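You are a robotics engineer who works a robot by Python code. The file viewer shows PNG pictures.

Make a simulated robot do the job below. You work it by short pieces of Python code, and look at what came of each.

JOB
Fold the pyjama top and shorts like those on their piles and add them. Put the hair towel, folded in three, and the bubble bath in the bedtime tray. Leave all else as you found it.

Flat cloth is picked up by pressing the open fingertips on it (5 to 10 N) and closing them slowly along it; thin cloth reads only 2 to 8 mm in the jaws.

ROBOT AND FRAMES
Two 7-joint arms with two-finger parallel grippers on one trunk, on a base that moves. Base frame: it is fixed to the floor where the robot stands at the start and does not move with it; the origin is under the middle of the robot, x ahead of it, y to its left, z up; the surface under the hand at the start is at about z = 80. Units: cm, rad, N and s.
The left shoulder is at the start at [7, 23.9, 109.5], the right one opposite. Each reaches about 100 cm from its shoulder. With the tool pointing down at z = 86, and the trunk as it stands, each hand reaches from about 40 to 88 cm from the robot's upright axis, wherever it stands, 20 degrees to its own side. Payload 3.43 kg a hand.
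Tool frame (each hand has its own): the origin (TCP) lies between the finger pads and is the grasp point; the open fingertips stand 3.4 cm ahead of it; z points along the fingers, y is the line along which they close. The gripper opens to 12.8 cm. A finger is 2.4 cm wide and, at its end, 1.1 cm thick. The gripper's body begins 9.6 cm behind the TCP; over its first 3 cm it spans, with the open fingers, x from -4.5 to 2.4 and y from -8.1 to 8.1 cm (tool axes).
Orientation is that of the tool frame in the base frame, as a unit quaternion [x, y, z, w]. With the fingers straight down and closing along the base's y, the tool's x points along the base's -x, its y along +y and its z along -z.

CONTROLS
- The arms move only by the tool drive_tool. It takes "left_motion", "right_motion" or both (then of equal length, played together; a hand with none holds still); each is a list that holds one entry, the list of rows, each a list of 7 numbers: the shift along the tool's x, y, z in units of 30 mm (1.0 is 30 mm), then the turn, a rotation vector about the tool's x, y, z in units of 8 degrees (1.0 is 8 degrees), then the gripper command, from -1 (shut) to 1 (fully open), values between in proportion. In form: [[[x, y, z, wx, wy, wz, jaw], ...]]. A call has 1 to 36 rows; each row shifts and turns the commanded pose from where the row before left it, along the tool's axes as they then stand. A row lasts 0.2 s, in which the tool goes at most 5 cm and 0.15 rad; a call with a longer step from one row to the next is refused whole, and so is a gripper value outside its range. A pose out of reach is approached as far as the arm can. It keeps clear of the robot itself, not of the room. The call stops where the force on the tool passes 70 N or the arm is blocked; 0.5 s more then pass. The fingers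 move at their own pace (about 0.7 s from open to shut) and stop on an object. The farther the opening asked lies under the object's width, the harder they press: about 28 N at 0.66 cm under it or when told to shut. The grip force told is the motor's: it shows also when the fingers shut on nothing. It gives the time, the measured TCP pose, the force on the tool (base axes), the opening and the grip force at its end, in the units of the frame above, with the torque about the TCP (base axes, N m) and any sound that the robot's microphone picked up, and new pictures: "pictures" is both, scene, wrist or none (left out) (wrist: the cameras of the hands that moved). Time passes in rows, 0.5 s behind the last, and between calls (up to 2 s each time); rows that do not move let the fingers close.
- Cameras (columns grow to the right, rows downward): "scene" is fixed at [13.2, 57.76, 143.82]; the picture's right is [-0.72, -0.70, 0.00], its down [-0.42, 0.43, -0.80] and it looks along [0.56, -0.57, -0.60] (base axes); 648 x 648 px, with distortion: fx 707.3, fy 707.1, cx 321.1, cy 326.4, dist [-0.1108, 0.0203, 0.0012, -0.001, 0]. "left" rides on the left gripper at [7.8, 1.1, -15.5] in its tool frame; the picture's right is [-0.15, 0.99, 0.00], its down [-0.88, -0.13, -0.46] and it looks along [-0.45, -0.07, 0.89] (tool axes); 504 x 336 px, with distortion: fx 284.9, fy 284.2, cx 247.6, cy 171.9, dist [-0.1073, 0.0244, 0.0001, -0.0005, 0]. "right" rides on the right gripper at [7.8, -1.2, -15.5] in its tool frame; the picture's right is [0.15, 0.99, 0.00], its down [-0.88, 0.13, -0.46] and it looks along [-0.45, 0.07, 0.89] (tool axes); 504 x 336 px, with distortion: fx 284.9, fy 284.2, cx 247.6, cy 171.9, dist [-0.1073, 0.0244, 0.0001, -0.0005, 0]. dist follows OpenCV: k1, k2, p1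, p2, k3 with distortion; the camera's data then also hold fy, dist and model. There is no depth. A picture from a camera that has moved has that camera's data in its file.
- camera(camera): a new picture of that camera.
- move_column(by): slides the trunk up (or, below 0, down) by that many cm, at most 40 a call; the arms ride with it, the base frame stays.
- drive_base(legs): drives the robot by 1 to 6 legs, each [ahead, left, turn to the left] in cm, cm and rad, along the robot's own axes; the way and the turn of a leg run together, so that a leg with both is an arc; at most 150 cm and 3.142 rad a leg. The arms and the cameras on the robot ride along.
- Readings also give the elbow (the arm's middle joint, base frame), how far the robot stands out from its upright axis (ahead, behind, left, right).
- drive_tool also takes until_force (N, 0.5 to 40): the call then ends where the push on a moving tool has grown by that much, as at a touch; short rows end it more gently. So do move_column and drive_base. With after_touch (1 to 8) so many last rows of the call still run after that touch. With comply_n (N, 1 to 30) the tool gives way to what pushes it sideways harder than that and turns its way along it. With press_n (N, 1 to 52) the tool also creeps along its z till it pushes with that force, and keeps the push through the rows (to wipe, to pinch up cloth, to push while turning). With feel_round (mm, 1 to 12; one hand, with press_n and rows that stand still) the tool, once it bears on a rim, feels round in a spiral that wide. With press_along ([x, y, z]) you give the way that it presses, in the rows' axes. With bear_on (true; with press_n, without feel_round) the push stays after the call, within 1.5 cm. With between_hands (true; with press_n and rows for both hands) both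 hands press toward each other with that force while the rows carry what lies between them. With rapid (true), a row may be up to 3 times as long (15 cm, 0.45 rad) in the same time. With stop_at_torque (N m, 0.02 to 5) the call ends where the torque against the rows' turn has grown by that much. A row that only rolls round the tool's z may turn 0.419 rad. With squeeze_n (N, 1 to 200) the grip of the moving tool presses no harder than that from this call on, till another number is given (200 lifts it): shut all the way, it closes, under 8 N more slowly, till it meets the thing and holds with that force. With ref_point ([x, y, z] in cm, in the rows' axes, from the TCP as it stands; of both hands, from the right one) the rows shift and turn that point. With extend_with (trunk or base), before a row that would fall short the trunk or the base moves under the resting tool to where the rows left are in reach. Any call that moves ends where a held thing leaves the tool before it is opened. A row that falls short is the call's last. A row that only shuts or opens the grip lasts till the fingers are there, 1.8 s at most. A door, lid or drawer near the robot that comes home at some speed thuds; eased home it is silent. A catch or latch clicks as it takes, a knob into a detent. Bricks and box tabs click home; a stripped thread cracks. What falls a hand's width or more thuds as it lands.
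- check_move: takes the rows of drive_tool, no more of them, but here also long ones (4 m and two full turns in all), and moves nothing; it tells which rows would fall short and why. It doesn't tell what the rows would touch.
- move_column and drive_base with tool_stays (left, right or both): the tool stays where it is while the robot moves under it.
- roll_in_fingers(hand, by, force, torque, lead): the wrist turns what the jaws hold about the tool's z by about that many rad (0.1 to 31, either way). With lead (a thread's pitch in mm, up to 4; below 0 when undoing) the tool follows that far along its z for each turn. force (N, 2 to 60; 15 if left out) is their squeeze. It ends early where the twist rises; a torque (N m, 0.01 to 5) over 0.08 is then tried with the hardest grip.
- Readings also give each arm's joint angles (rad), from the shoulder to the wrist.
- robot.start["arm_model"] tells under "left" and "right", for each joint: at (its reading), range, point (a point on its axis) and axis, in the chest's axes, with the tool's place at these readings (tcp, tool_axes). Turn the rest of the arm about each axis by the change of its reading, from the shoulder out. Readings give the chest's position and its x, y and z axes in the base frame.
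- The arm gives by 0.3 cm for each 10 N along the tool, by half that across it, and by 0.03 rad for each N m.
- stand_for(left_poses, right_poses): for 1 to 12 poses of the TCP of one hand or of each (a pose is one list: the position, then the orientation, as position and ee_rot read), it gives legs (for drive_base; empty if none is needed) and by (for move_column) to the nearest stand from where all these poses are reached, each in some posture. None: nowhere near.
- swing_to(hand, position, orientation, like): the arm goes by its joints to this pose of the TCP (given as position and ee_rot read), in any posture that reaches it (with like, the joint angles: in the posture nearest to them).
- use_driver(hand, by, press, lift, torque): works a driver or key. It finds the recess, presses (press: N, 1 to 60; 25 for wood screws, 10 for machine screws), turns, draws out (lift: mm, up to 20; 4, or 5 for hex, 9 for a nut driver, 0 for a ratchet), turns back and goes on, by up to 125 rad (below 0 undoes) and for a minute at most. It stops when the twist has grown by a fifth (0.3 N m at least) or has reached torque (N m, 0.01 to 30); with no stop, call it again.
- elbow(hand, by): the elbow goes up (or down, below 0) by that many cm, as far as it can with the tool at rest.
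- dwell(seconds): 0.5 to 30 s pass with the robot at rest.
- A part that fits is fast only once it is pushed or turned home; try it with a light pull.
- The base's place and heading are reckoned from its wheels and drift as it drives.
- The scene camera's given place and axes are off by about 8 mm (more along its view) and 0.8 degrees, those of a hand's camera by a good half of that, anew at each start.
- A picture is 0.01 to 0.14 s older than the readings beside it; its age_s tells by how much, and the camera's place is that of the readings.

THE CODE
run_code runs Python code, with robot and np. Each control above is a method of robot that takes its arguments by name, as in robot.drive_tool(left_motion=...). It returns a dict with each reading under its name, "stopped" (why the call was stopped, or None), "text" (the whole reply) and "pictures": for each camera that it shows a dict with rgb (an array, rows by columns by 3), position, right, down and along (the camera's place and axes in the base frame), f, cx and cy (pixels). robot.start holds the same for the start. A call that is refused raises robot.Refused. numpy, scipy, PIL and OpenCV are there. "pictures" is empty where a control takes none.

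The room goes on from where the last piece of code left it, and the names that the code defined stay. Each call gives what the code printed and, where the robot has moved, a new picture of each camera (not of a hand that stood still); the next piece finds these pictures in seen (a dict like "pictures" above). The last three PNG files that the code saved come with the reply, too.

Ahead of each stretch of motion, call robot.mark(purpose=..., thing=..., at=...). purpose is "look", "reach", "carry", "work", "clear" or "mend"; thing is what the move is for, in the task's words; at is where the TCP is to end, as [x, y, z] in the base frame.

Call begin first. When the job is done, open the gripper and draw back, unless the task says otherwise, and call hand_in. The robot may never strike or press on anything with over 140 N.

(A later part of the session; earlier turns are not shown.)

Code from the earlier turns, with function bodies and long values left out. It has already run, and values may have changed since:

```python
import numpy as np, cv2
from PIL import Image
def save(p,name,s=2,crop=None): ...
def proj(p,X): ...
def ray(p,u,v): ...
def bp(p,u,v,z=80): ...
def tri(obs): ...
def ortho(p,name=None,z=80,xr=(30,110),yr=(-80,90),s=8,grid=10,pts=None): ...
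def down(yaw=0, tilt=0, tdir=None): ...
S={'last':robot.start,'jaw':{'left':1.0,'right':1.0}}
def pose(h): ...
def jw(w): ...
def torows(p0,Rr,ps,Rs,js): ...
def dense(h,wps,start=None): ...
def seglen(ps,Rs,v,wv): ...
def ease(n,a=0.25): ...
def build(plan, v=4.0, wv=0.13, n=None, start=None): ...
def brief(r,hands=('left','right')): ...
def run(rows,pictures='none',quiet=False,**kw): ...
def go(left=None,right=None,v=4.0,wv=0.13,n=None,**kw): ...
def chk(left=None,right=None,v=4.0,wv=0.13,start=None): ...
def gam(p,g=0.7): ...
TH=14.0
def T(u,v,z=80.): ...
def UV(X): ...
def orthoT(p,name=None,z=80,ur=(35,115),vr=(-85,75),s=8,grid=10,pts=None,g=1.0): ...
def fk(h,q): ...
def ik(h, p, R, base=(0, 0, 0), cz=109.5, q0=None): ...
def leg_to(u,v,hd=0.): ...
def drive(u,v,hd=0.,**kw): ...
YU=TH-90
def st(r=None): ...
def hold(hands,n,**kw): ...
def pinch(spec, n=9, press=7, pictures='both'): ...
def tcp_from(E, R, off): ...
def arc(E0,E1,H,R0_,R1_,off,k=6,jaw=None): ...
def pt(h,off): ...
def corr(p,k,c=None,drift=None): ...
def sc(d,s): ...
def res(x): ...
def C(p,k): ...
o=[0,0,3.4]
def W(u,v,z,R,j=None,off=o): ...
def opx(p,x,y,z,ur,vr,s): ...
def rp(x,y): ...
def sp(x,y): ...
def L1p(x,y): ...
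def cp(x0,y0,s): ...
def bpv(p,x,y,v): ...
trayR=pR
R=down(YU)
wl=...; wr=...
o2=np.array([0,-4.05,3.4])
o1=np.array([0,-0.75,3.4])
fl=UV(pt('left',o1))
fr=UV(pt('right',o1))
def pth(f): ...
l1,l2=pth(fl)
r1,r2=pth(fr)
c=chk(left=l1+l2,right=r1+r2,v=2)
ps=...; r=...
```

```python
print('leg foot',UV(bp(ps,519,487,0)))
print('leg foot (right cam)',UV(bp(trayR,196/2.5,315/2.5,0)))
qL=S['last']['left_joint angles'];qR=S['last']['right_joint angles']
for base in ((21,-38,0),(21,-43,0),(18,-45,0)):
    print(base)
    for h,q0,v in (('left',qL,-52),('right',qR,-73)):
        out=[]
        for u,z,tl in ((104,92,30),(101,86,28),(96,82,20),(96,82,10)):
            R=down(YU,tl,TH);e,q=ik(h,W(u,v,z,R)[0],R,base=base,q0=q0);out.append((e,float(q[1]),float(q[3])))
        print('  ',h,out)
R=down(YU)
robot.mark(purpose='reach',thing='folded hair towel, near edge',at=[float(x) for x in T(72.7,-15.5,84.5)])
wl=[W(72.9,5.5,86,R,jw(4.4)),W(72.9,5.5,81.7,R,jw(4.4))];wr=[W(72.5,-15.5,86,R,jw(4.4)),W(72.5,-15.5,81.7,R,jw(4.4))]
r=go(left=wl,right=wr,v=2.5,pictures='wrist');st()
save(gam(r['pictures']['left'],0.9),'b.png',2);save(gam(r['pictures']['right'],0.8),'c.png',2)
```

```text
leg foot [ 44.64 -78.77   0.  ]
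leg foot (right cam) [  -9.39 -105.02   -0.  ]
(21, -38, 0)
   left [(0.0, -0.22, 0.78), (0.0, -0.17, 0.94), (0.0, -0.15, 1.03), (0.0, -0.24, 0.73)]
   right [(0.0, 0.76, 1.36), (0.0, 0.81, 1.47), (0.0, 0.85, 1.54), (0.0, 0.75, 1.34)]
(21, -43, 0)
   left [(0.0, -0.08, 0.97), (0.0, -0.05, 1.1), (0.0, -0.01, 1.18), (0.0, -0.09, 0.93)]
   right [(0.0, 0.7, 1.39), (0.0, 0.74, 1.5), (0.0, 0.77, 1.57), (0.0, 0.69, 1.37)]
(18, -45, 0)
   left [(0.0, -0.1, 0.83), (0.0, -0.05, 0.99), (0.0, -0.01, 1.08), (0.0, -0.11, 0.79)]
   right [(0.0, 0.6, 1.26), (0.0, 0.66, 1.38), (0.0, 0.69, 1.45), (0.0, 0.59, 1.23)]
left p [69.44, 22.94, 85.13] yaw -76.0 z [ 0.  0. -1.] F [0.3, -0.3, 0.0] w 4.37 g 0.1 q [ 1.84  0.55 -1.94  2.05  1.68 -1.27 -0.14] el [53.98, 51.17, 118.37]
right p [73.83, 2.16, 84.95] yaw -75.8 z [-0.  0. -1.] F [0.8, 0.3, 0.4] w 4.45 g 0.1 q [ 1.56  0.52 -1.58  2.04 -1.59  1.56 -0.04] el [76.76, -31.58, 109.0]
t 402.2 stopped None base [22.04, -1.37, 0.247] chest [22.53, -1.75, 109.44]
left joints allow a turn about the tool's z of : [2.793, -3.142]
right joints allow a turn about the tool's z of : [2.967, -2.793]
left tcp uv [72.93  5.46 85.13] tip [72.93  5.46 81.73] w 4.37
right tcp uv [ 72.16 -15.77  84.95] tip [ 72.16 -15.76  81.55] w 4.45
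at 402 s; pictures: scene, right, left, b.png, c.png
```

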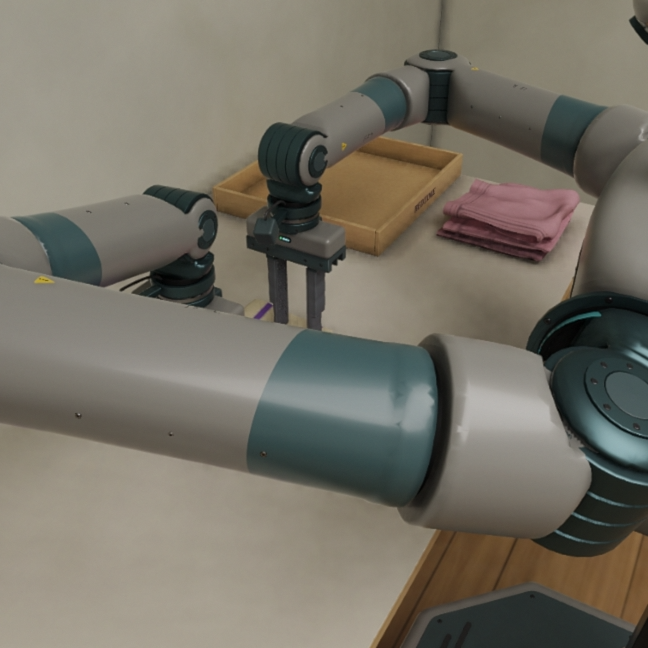

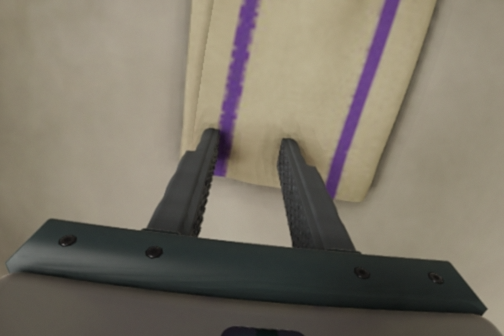

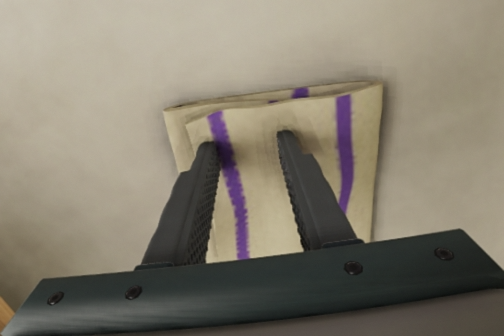

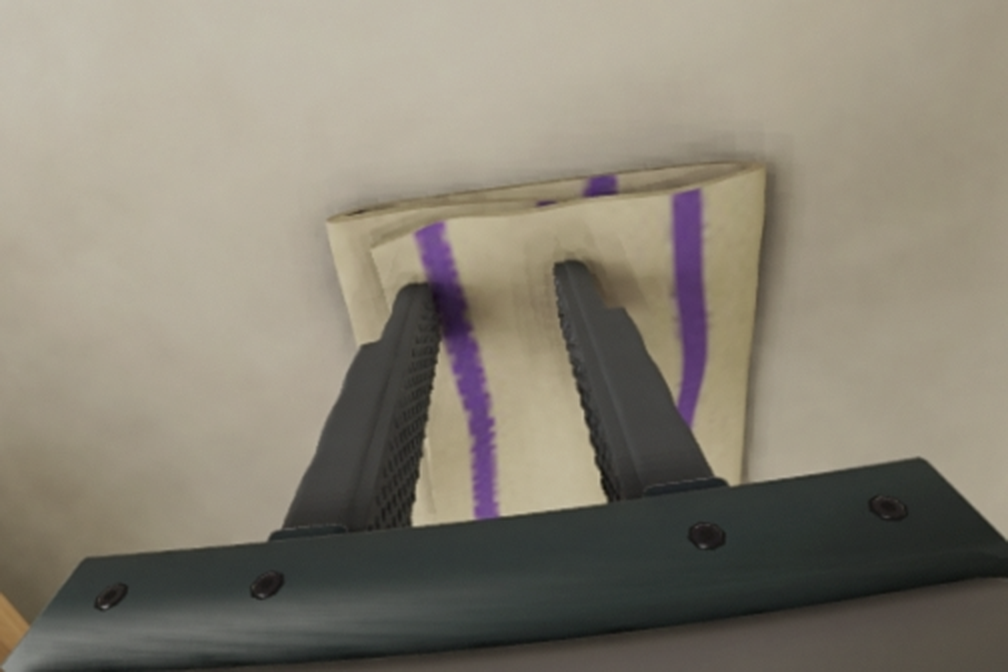

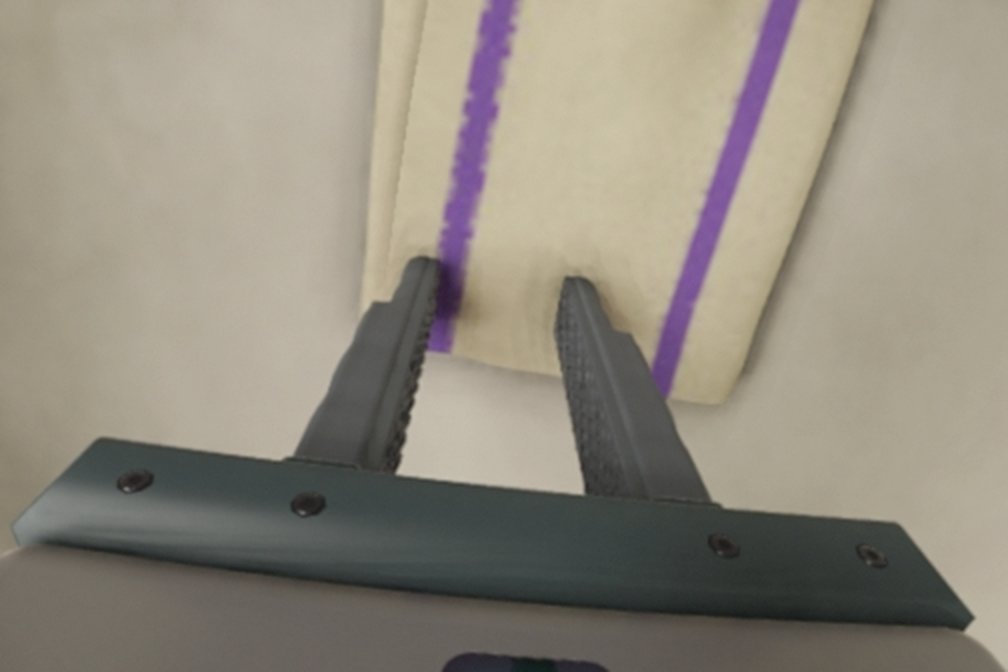

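```python
robot.mark(purpose='work',thing='folded hair towel: pinch',at=[float(x) for x in T(74.3,-15.7,84.2)])
r=hold(['left','right'],7,press_n=7,quiet=True);st()
r=pinch({'left':1,'right':1},n=9,press=7,pictures='wrist')
save(gam(r['pictures']['left'],0.9),'a.png',2)
if min(r['left_width'],r['right_width'])>0.5:
    robot.mark(purpose='carry',thing='folded hair towel to the tray',at=[float(x) for x in T(96,-72.5,86)])
    l=UV(pt('left',o));q=UV(pt('right',o))
    r=go(left=[W(l[0]+1.5,l[1],87,down(YU,5,TH)),W(78,l[1],97,down(YU,20,TH))],right=[W(q[0]+1.5,q[1],87,down(YU,5,TH)),W(78,q[1],97,down(YU,20,TH))],v=2.2,pictures='both');st()
    save(gam(r['pictures']['left'],0.9),'b.png',2);save(gam(r['pictures']['right'],0.8),'c.png',2)
```

```text
left tcp uv [72.93  5.45 84.58] tip [72.94  5.45 81.18] w 4.38
right tcp uv [ 72.17 -15.59  84.45] tip [ 72.18 -15.58  81.05] w 4.44
left p [71.28, 23.31, 84.74] yaw -75.9 z [ 0.   -0.01 -1.  ] F [-1.7, -1.7, 6.9] w 1.36 g 26.5 q [ 1.82  0.54 -1.93  1.98  1.68 -1.27 -0.19] el [53.88, 51.01, 118.11]
right p [75.64, 2.73, 84.79] yaw -75.8 z [-0.  0. -1.] F [-2.2, 1.0, 7.6] w 1.08 g 28.1 q [ 1.55  0.51 -1.58  1.98 -1.59  1.56 -0.1 ] el [77.19, -31.21, 108.84]
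t 406.2 stopped None base [22.04, -1.37, 0.247] chest [22.32, -1.71, 109.49]
left_mean force : [-1.54, -1.59, 7.47]
right_mean force : [-1.88, 0.55, 7.32]
left joints allow a turn about the tool's z of : [2.793, -3.316]
right joints allow a turn about the tool's z of : [3.142, -2.793]
left tcp uv [74.8   5.37 84.74] tip [74.8   5.34 81.34] w 1.36
right tcp uv [ 74.05 -15.65  84.79] tip [ 74.05 -15.64  81.39] w 1.08
left p [73.34, 23.74, 99.93] yaw -76.1 z [ 0.33  0.09 -0.94] F [0.4, -1.0, 0.3] w 1.22 g 22.2 q [ 2.09  0.57 -1.84  2.11  1.6  -1.35 -0.07] el [50.43, 51.08, 127.65]
right p [78.4, 3.4, 99.69] yaw -75.9 z [ 0.33  0.08 -0.94] F [0.4, 0.3, -0.1] w 1.01 g 27.7 q [ 1.79  0.52 -1.47  2.08 -1.65  1.67 -0.01] el [75.79, -31.6, 118.34]
t 408.8 stopped None base [22.04, -1.37, 0.247] chest [22.52, -1.57, 109.6]
left joints allow a turn about the tool's z of : [2.793, -2.967]
right joints allow a turn about the tool's z of : [2.967, -2.967]
left tcp uv [76.9   5.29 99.93] tip [78.06  5.32 96.73] w 1.22
right tcp uv [ 76.89 -15.67  99.69] tip [ 78.05 -15.68  96.49] w 1.01
at 409 s; pictures: scene, right, left, a.png, b.png, c.png
```

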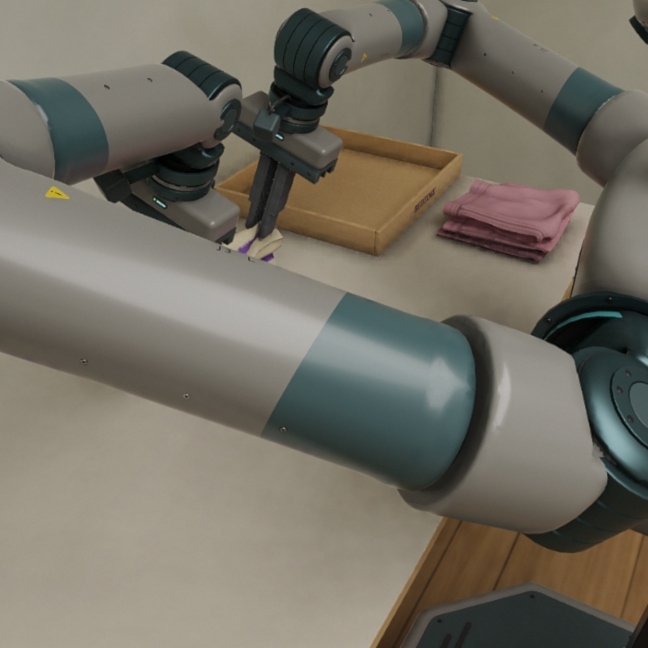

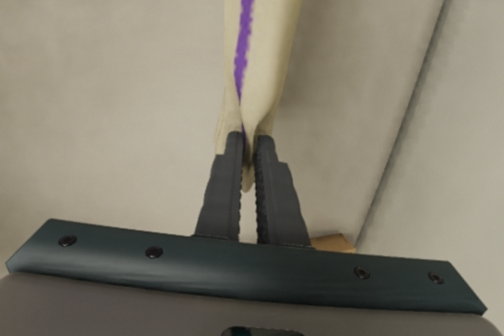

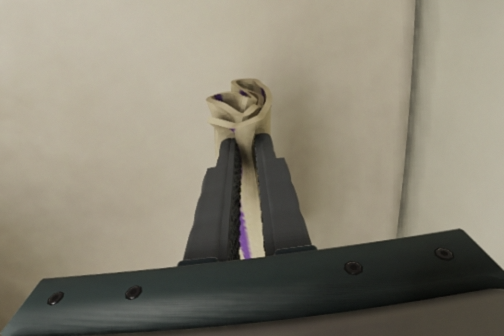

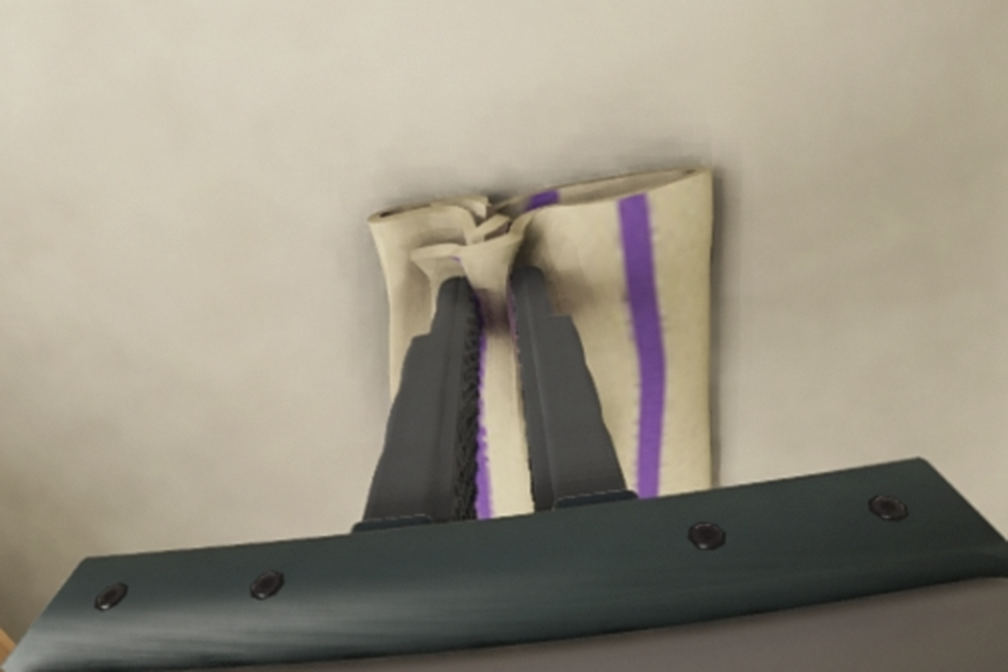

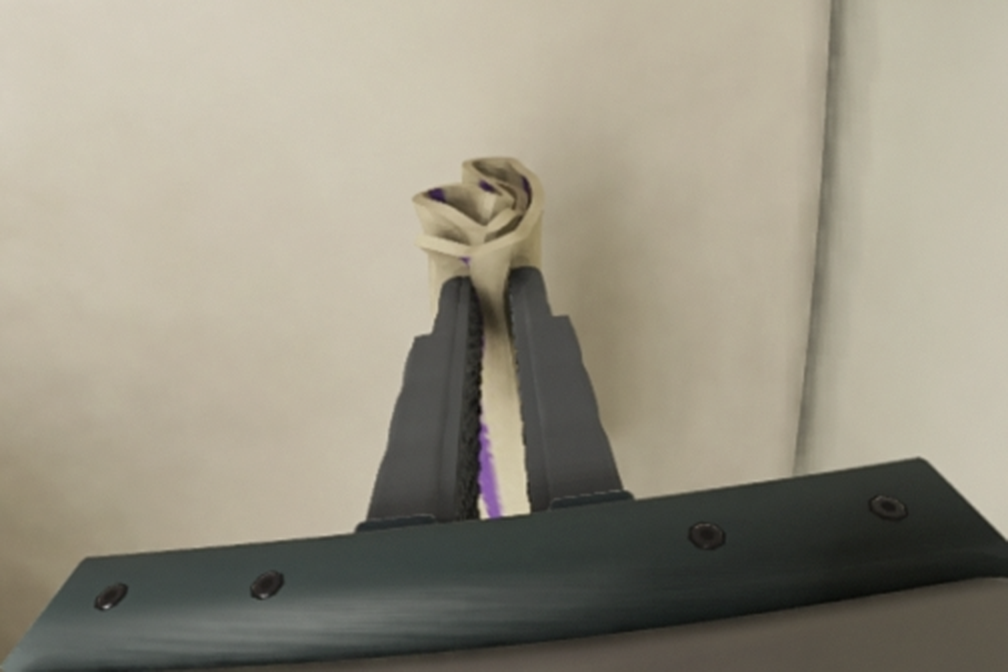

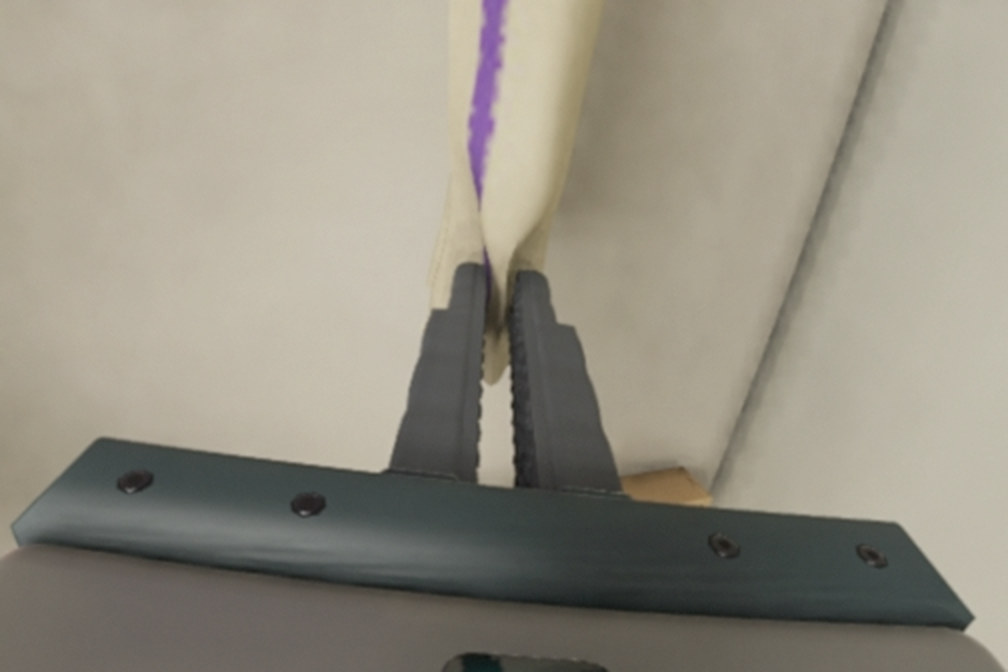

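```python
r=drive(20,-42);st()
R=down(YU,28,TH)
wl=[W(90,-46,97,down(YU,24,TH)),W(100,-52,95.5,R)];wr=[W(90,-67,97,down(YU,24,TH)),W(100,-73,95.5,R)]
c=chk(left=wl,right=wr,v=3)
if 'every row is in reach' in c['text']:
    r=go(left=wl,right=wr,v=3,pictures='both');st()
    pR=C(r['pictures']['right'],'right');pL=C(r['pictures']['left'],'left');ps=C(r['pictures']['scene'],'scene')
    a=orthoT(pL,None,z=85.2,ur=(70,116),vr=(-75,-35),s=15,grid=5,g=0.9)
    b=orthoT(pR,None,z=85.2,ur=(70,116),vr=(-90,-55),s=15,grid=5,g=0.8)
    Image.fromarray(np.hstack([a,b])).save('a.png')
    save(gam(ps,0.8),'b.png',4,(190,30,480,270))
```

```text
left p [81.17, -11.39, 99.83] yaw -76.1 z [ 0.33  0.09 -0.94] F [0.4, -1.2, -0.5] w 1.22 g 22.6 q [ 2.09  0.57 -1.84  2.11  1.6  -1.35 -0.06] el [57.69, 16.36, 127.76]
right p [86.35, -31.43, 99.8] yaw -75.8 z [ 0.33  0.08 -0.94] F [-0.7, 0.6, 0.3] w 1.01 g 26.8 q [ 1.79  0.52 -1.47  2.08 -1.65  1.67 -0.01] el [83.73, -66.56, 118.63]
t 413.1 stopped None base [30.09, -36.79, 0.255] chest [30.36, -36.8, 109.55]
base uv [ 20.3  -42.98   0.  ] 0.6104237758359918 [58.9, 29.9, 51.9, 49.1]
left tcp uv [ 76.   -30.69  99.83] tip [ 77.17 -30.65  96.64] w 1.22
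right tcp uv [ 76.18 -51.39  99.8 ] tip [ 77.34 -51.4   96.6 ] w 1.01
every row is in reach
left p [108.07, -26.47, 98.6] yaw -76.2 z [ 0.45  0.11 -0.88] F [0.4, -1.4, -0.2] w 1.16 g 21.3 q [ 1.87 -0.04 -1.82  1.09  1.52 -1.26 -0.42] el [71.76, -6.82, 121.52]
right p [113.15, -47.03, 98.3] yaw -76.2 z [ 0.46  0.12 -0.88] F [-0.8, 3.2, 0.2] w 0.95 g 27.0 q [ 1.69  0.76 -1.48  1.51 -1.84  1.38 -0.8 ] el [81.49, -76.24, 113.58]
t 416.3 stopped None base [30.09, -36.79, 0.255] chest [30.5, -36.94, 109.53]
left joints allow a turn about the tool's z of : [2.443, -3.491]
right joints allow a turn about the tool's z of : [3.84, -2.094]
left tcp uv [ 98.46 -51.83  98.6 ] tip [100.04 -51.83  95.59] w 1.16
right tcp uv [ 98.41 -73.01  98.3 ] tip [100.01 -73.    95.3 ] w 0.95
at 416 s; pictures: scene, right, left, a.png, b.png
```

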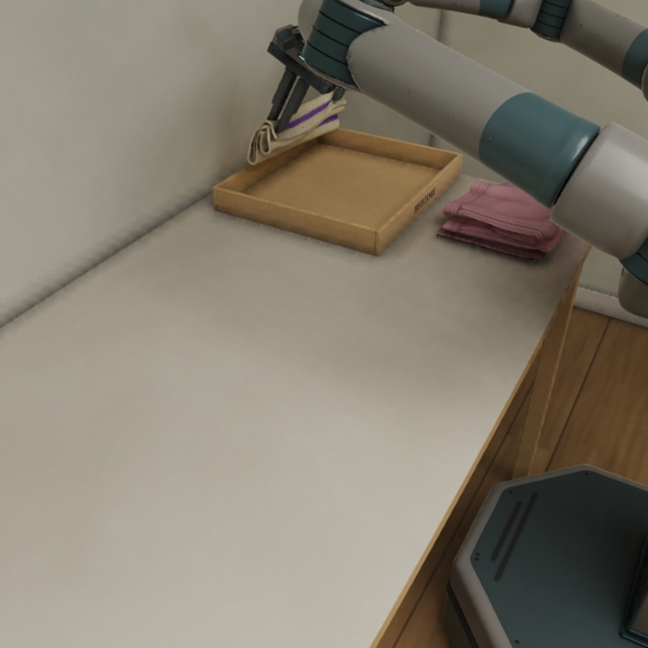

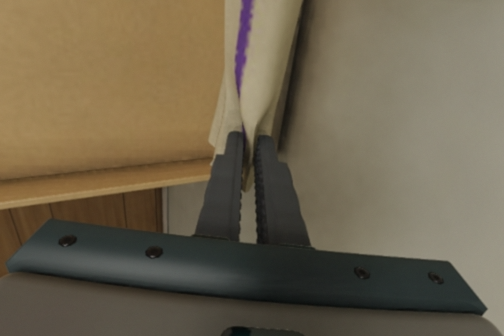

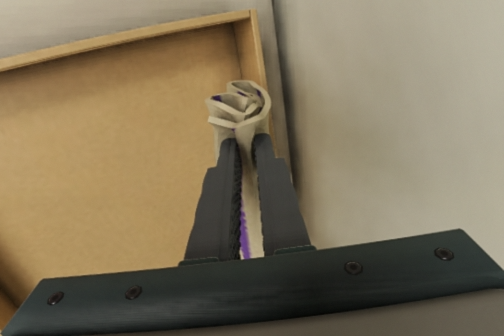

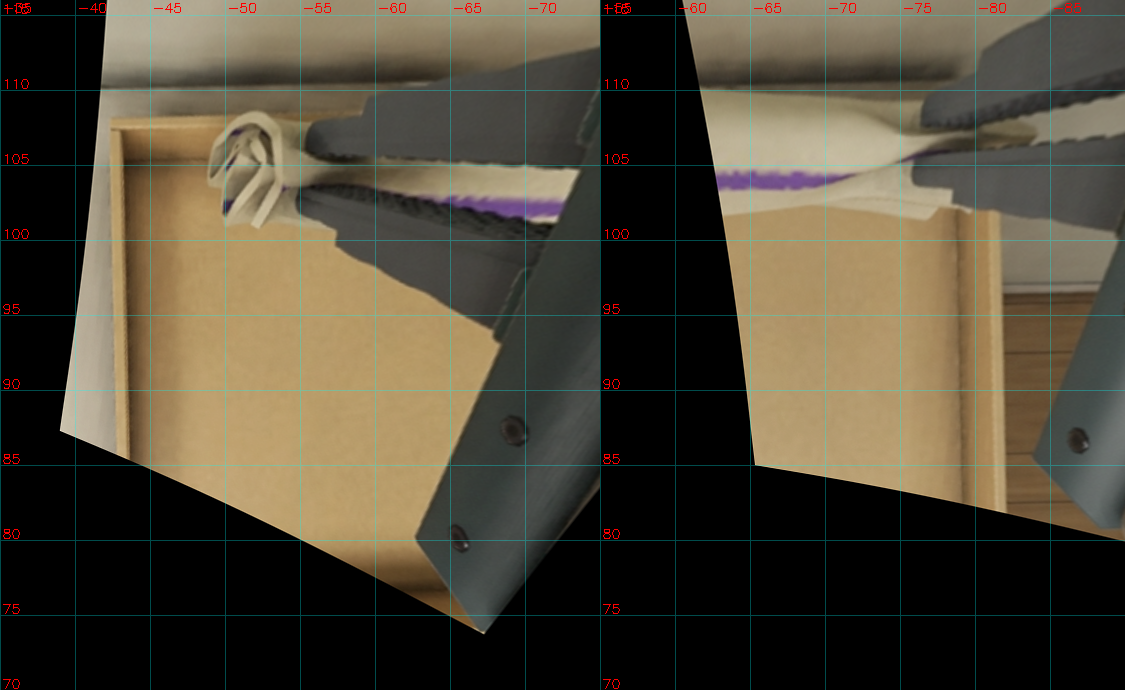

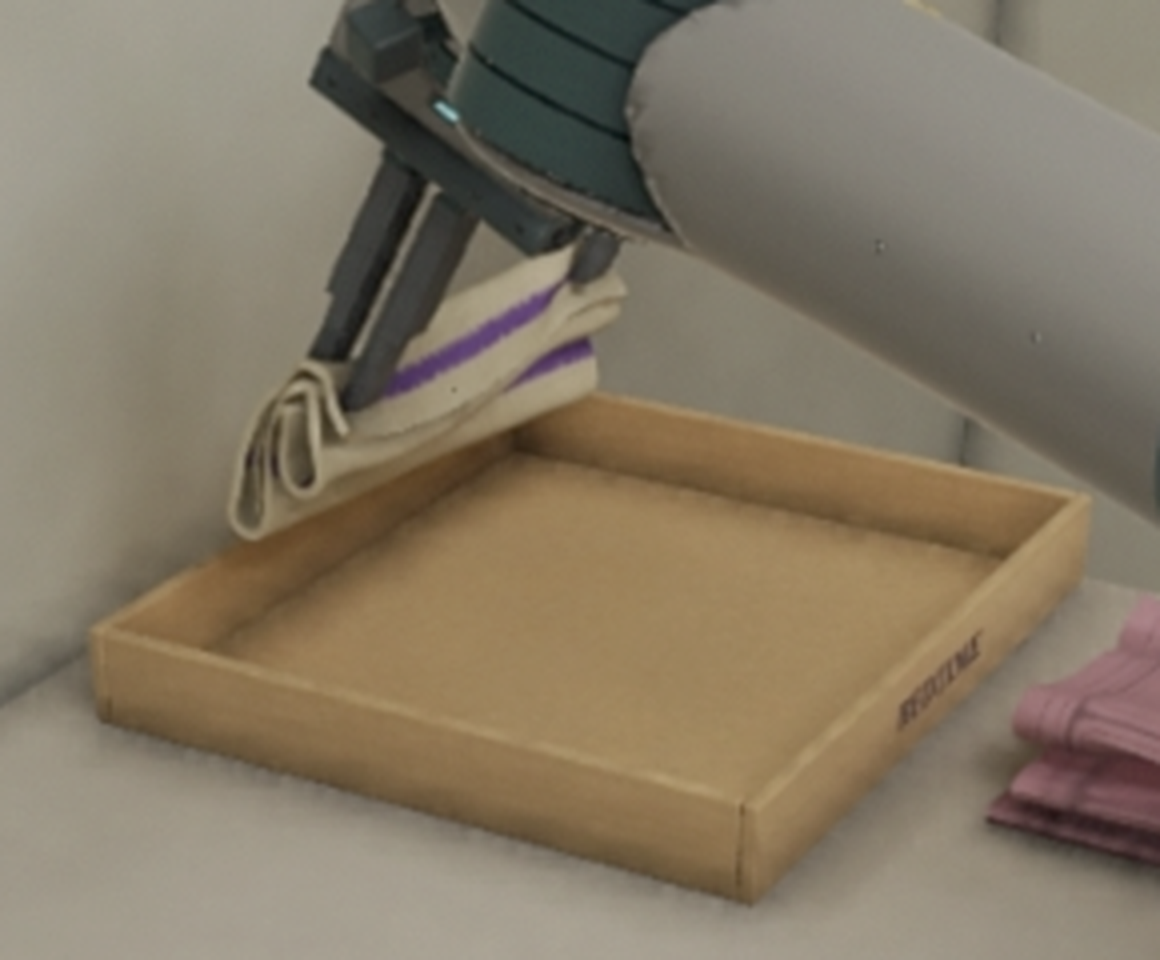

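```python
wl=[];wr=[]
for u,z,tl in ((101,89.8,28),(96.5,87.6,24),(92,86.2,15)):
    R=down(YU,tl,TH);wl.append(W(u,-51.9,z,R));wr.append(W(u,-72.8,z,R))
c=chk(left=wl,right=wr,v=1.8)
if 'every row is in reach' in c['text']:
    r=go(left=wl,right=wr,v=1.8,pictures='both');st()
    pR=C(r['pictures']['right'],'right');pL=C(r['pictures']['left'],'left');ps=C(r['pictures']['scene'],'scene')
    save(gam(pL,0.9),'a.png',5,(150,50,350,220))
    save(gam(ps,0.8),'b.png',7,(205,90,385,240))
```

```text
every row is in reach
left p [100.8, -28.26, 89.36] yaw -75.9 z [ 0.25  0.07 -0.96] F [0.7, -1.1, -0.6] w 1.12 g 20.5 q [ 1.78 -0.01 -1.84  1.25  1.61 -1.29 -0.32] el [72.2, -5.06, 117.64]
right p [105.89, -48.42, 89.53] yaw -76.1 z [ 0.25  0.06 -0.97] F [-0.4, 0.6, -0.2] w 0.93 g 25.5 q [ 1.59  0.81 -1.52  1.64 -1.75  1.46 -0.73] el [81.09, -78.41, 110.47]
t 420.0 stopped None base [30.09, -36.79, 0.255] chest [30.49, -36.94, 109.56]
left joints allow a turn about the tool's z of : [2.618, -3.316]
right joints allow a turn about the tool's z of : [4.014, -2.269]
left tcp uv [ 90.97 -51.81  89.36] tip [ 91.86 -51.8   86.08] w 1.12
right tcp uv [ 91.03 -72.6   89.53] tip [ 91.9  -72.6   86.24] w 0.93
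at 420 s; pictures: scene, right, left, a.png, b.png
```

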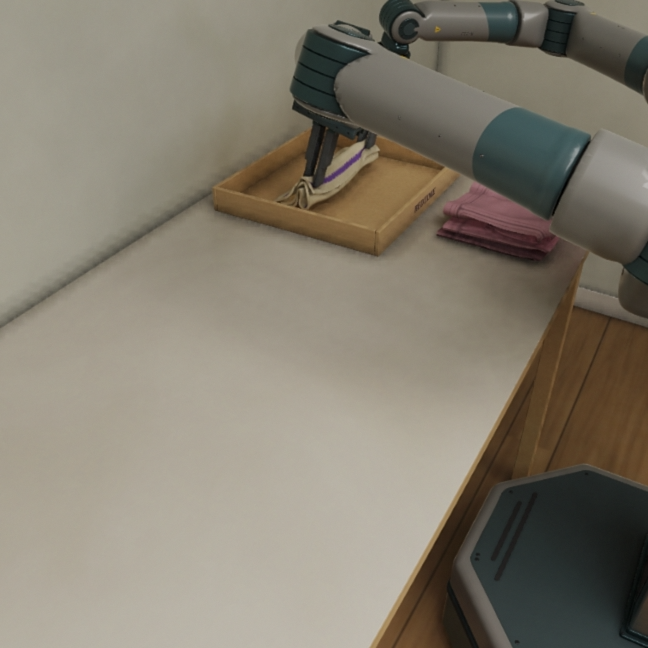

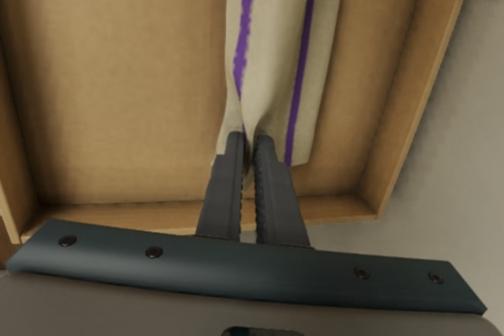

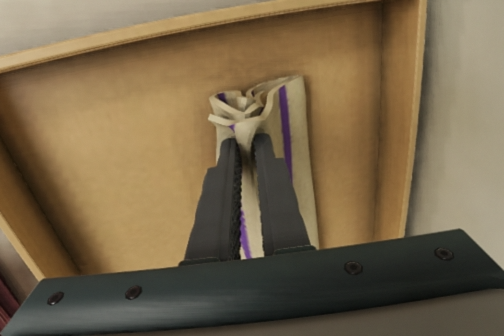

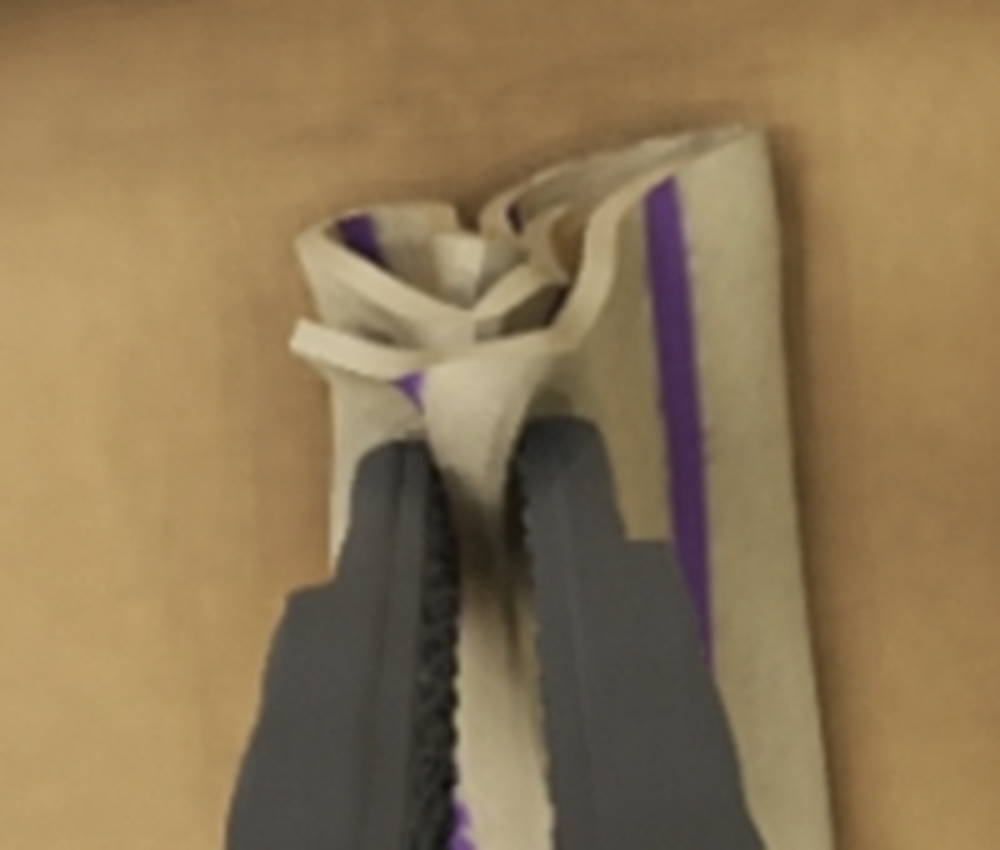

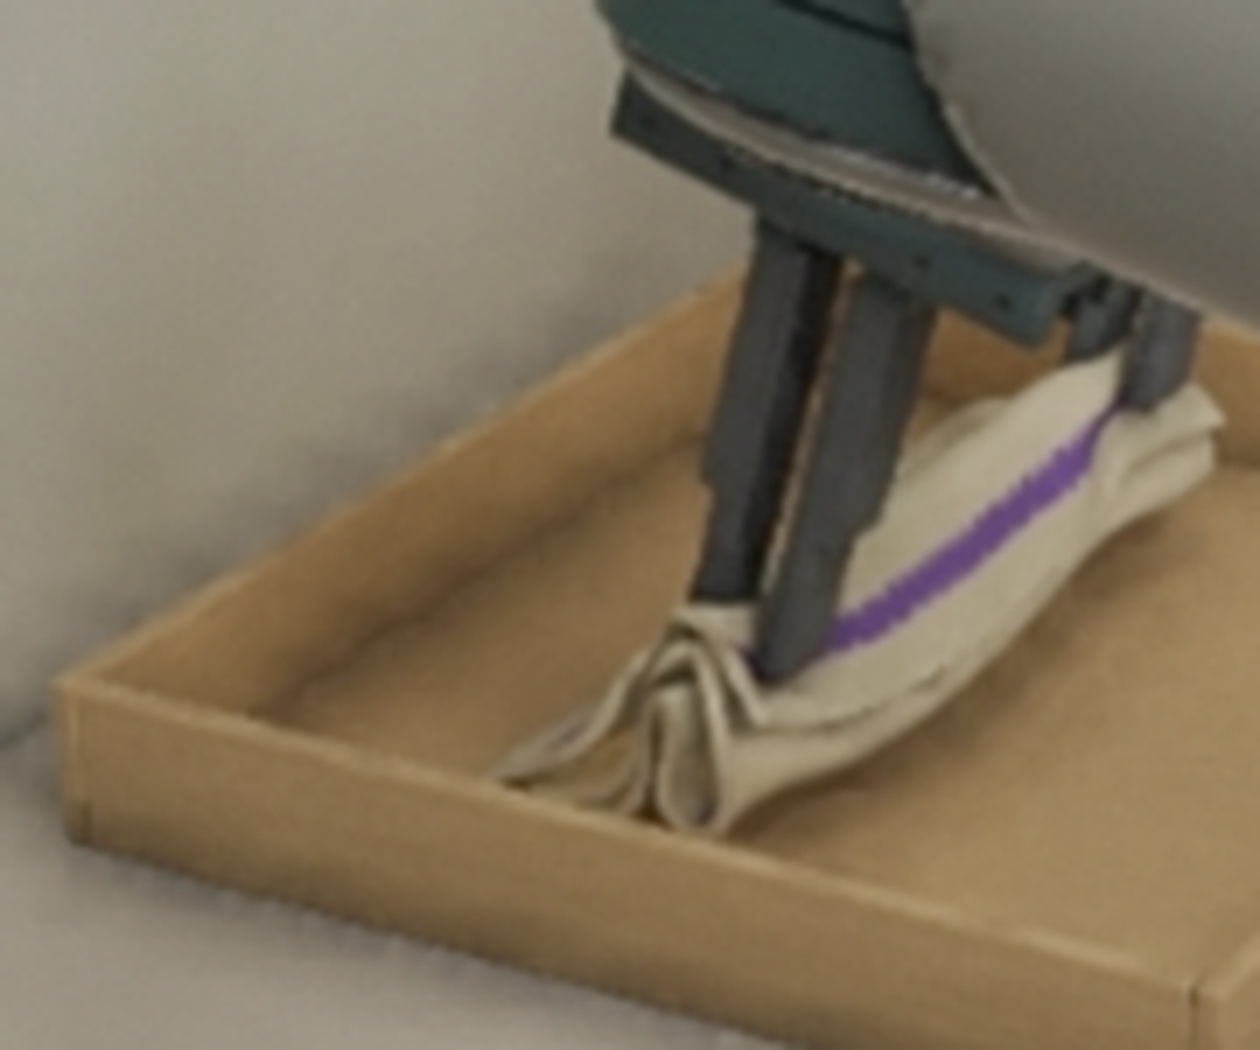

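```python
wl=[];wr=[]
for u,z,tl in ((91.7,85.0,5),(93,83.7,3),(94.6,82.5,2)):
    R=down(YU,tl,TH);wl.append(W(u,-51.9,z,R));wr.append(W(u,-72.7,z,R))
c=chk(left=wl,right=wr,v=1.0)
if 'every row is in reach' in c['text']:
    r=go(left=wl,right=wr,v=1.0,wv=0.08,pictures='both');st()
    pR=C(r['pictures']['right'],'right');pL=C(r['pictures']['left'],'left');ps=C(r['pictures']['scene'],'scene')
    save(gam(pL,0.9),'a.png',5,(150,50,370,220))
    save(gam(ps,0.8),'b.png',7,(205,90,385,240))
```

```text
every row is in reach
left p [104.35, -27.65, 86.27] yaw -75.8 z [ 0.03  0.   -1.  ] F [-1.0, -1.7, 8.4] w 1.13 g 20.2 q [ 1.65 -0.16 -1.77  0.71  1.76 -1.46 -0.72] el [73.37, -10.92, 112.11]
right p [109.23, -47.79, 86.13] yaw -75.9 z [ 0.03  0.01 -1.  ] F [-0.9, 0.3, 3.1] w 0.88 g 24.1 q [ 1.56  0.64 -1.53  1.25 -1.61  1.57 -0.96] el [83.85, -71.63, 109.38]
t 422.2 stopped None base [30.09, -36.79, 0.255] chest [30.44, -36.95, 109.56]
left joints allow a turn about the tool's z of : [2.269, -3.84]
right joints allow a turn about the tool's z of : [3.84, -1.92]
left tcp uv [ 94.56 -52.07  86.27] tip [ 94.68 -52.09  82.87] w 1.13
right tcp uv [ 94.42 -72.8   86.13] tip [ 94.53 -72.8   82.73] w 0.88
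at 422 s; pictures: scene, right, left, a.png, b.png
```

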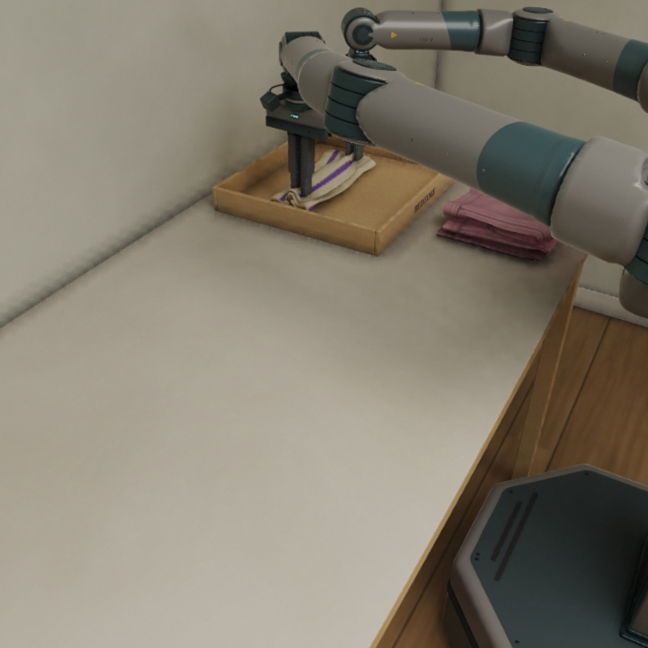

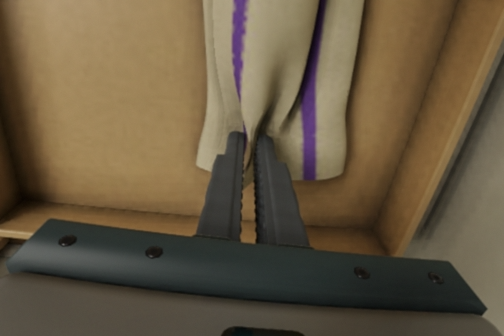

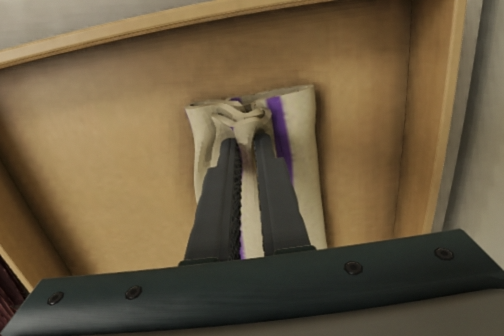

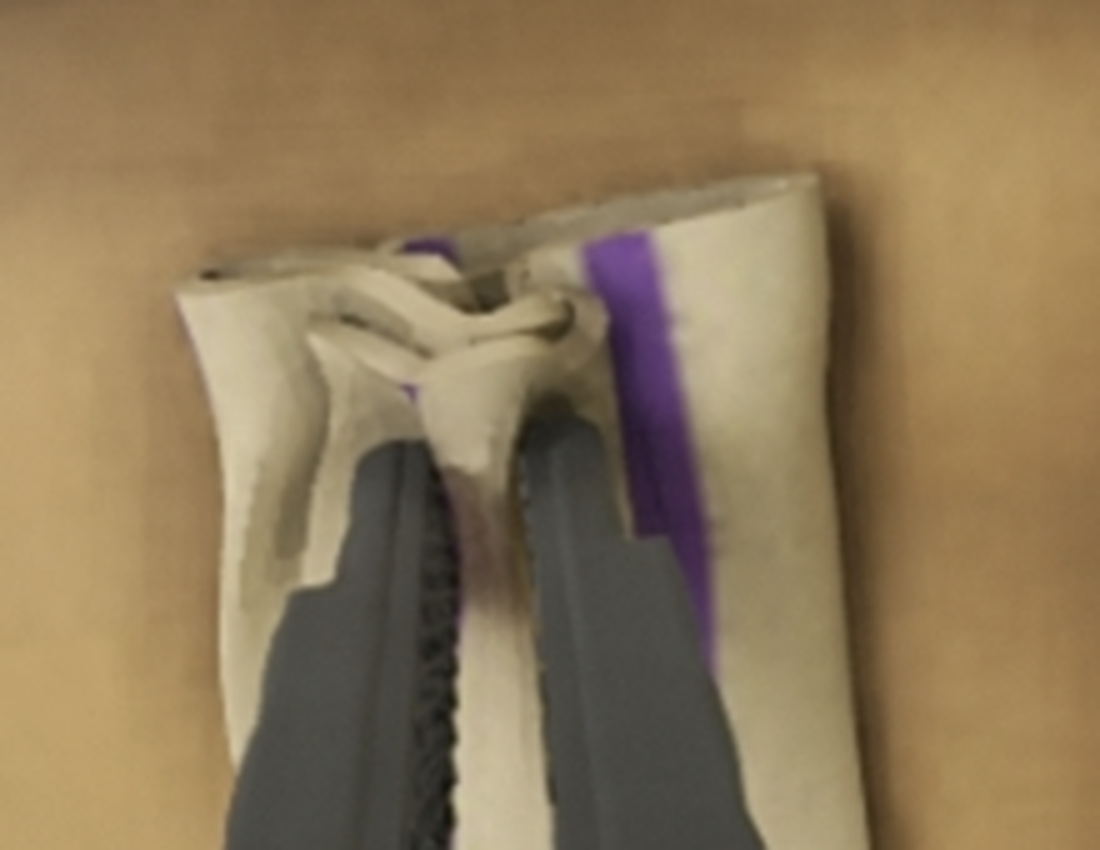

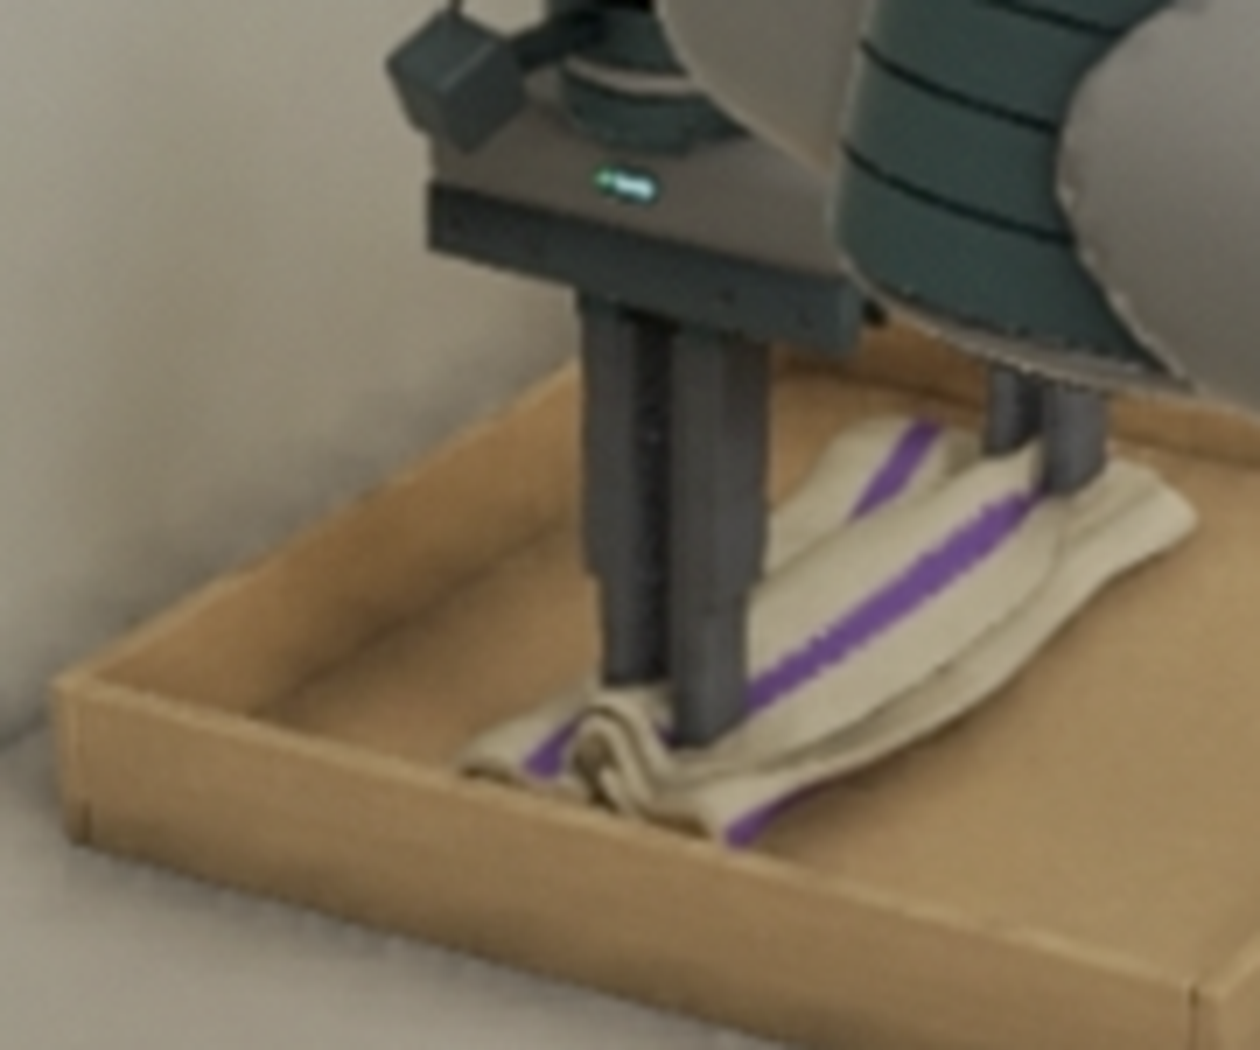

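```python
robot.mark(purpose='work',thing='hair towel: spread the pinch flat',at=[float(x) for x in T(94.5,-72.8,85.5)])
ws=np.linspace(1.2,5.6,9)
rows={h:[[0,0,0,0,0,0,jw(w)] for w in ws] for h in ('left','right')}
r=run(rows,press_n=3.5,pictures='both');st()
pL=C(r['pictures']['left'],'left');ps=C(r['pictures']['scene'],'scene')
save(gam(pL,0.9),'a.png',5,(130,50,370,220))
save(gam(ps,0.8),'b.png',7,(205,90,385,240))
```

```text
left p [104.33, -27.54, 85.77] yaw -75.8 z [ 0.03  0.01 -1.  ] F [0.0, 0.2, 1.7] w 5.61 g 0.1 q [ 1.64 -0.17 -1.77  0.7   1.75 -1.46 -0.72] el [73.48, -11.29, 111.54]
right p [109.35, -47.88, 85.37] yaw -75.9 z [ 0.03  0.01 -1.  ] F [-0.4, -0.6, 2.8] w 5.5 g 0.1 q [ 1.55  0.64 -1.53  1.24 -1.61  1.56 -0.96] el [83.56, -70.97, 108.81]
t 429.5 stopped None base [30.09, -36.79, 0.255] chest [30.44, -36.92, 109.58]
left_mean force : [-0.02, -0.34, 2.41]
right_mean force : [-0.27, -0.01, 2.33]
left joints allow a turn about the tool's z of : [2.269, -3.84]
right joints allow a turn about the tool's z of : [4.014, -1.92]
left tcp uv [ 94.57 -51.96  85.77] tip [ 94.69 -51.96  82.37] w 5.61
right tcp uv [ 94.52 -72.91  85.37] tip [ 94.62 -72.9   81.97] w 5.5
at 429 s; pictures: scene, right, left, a.png, b.png
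```

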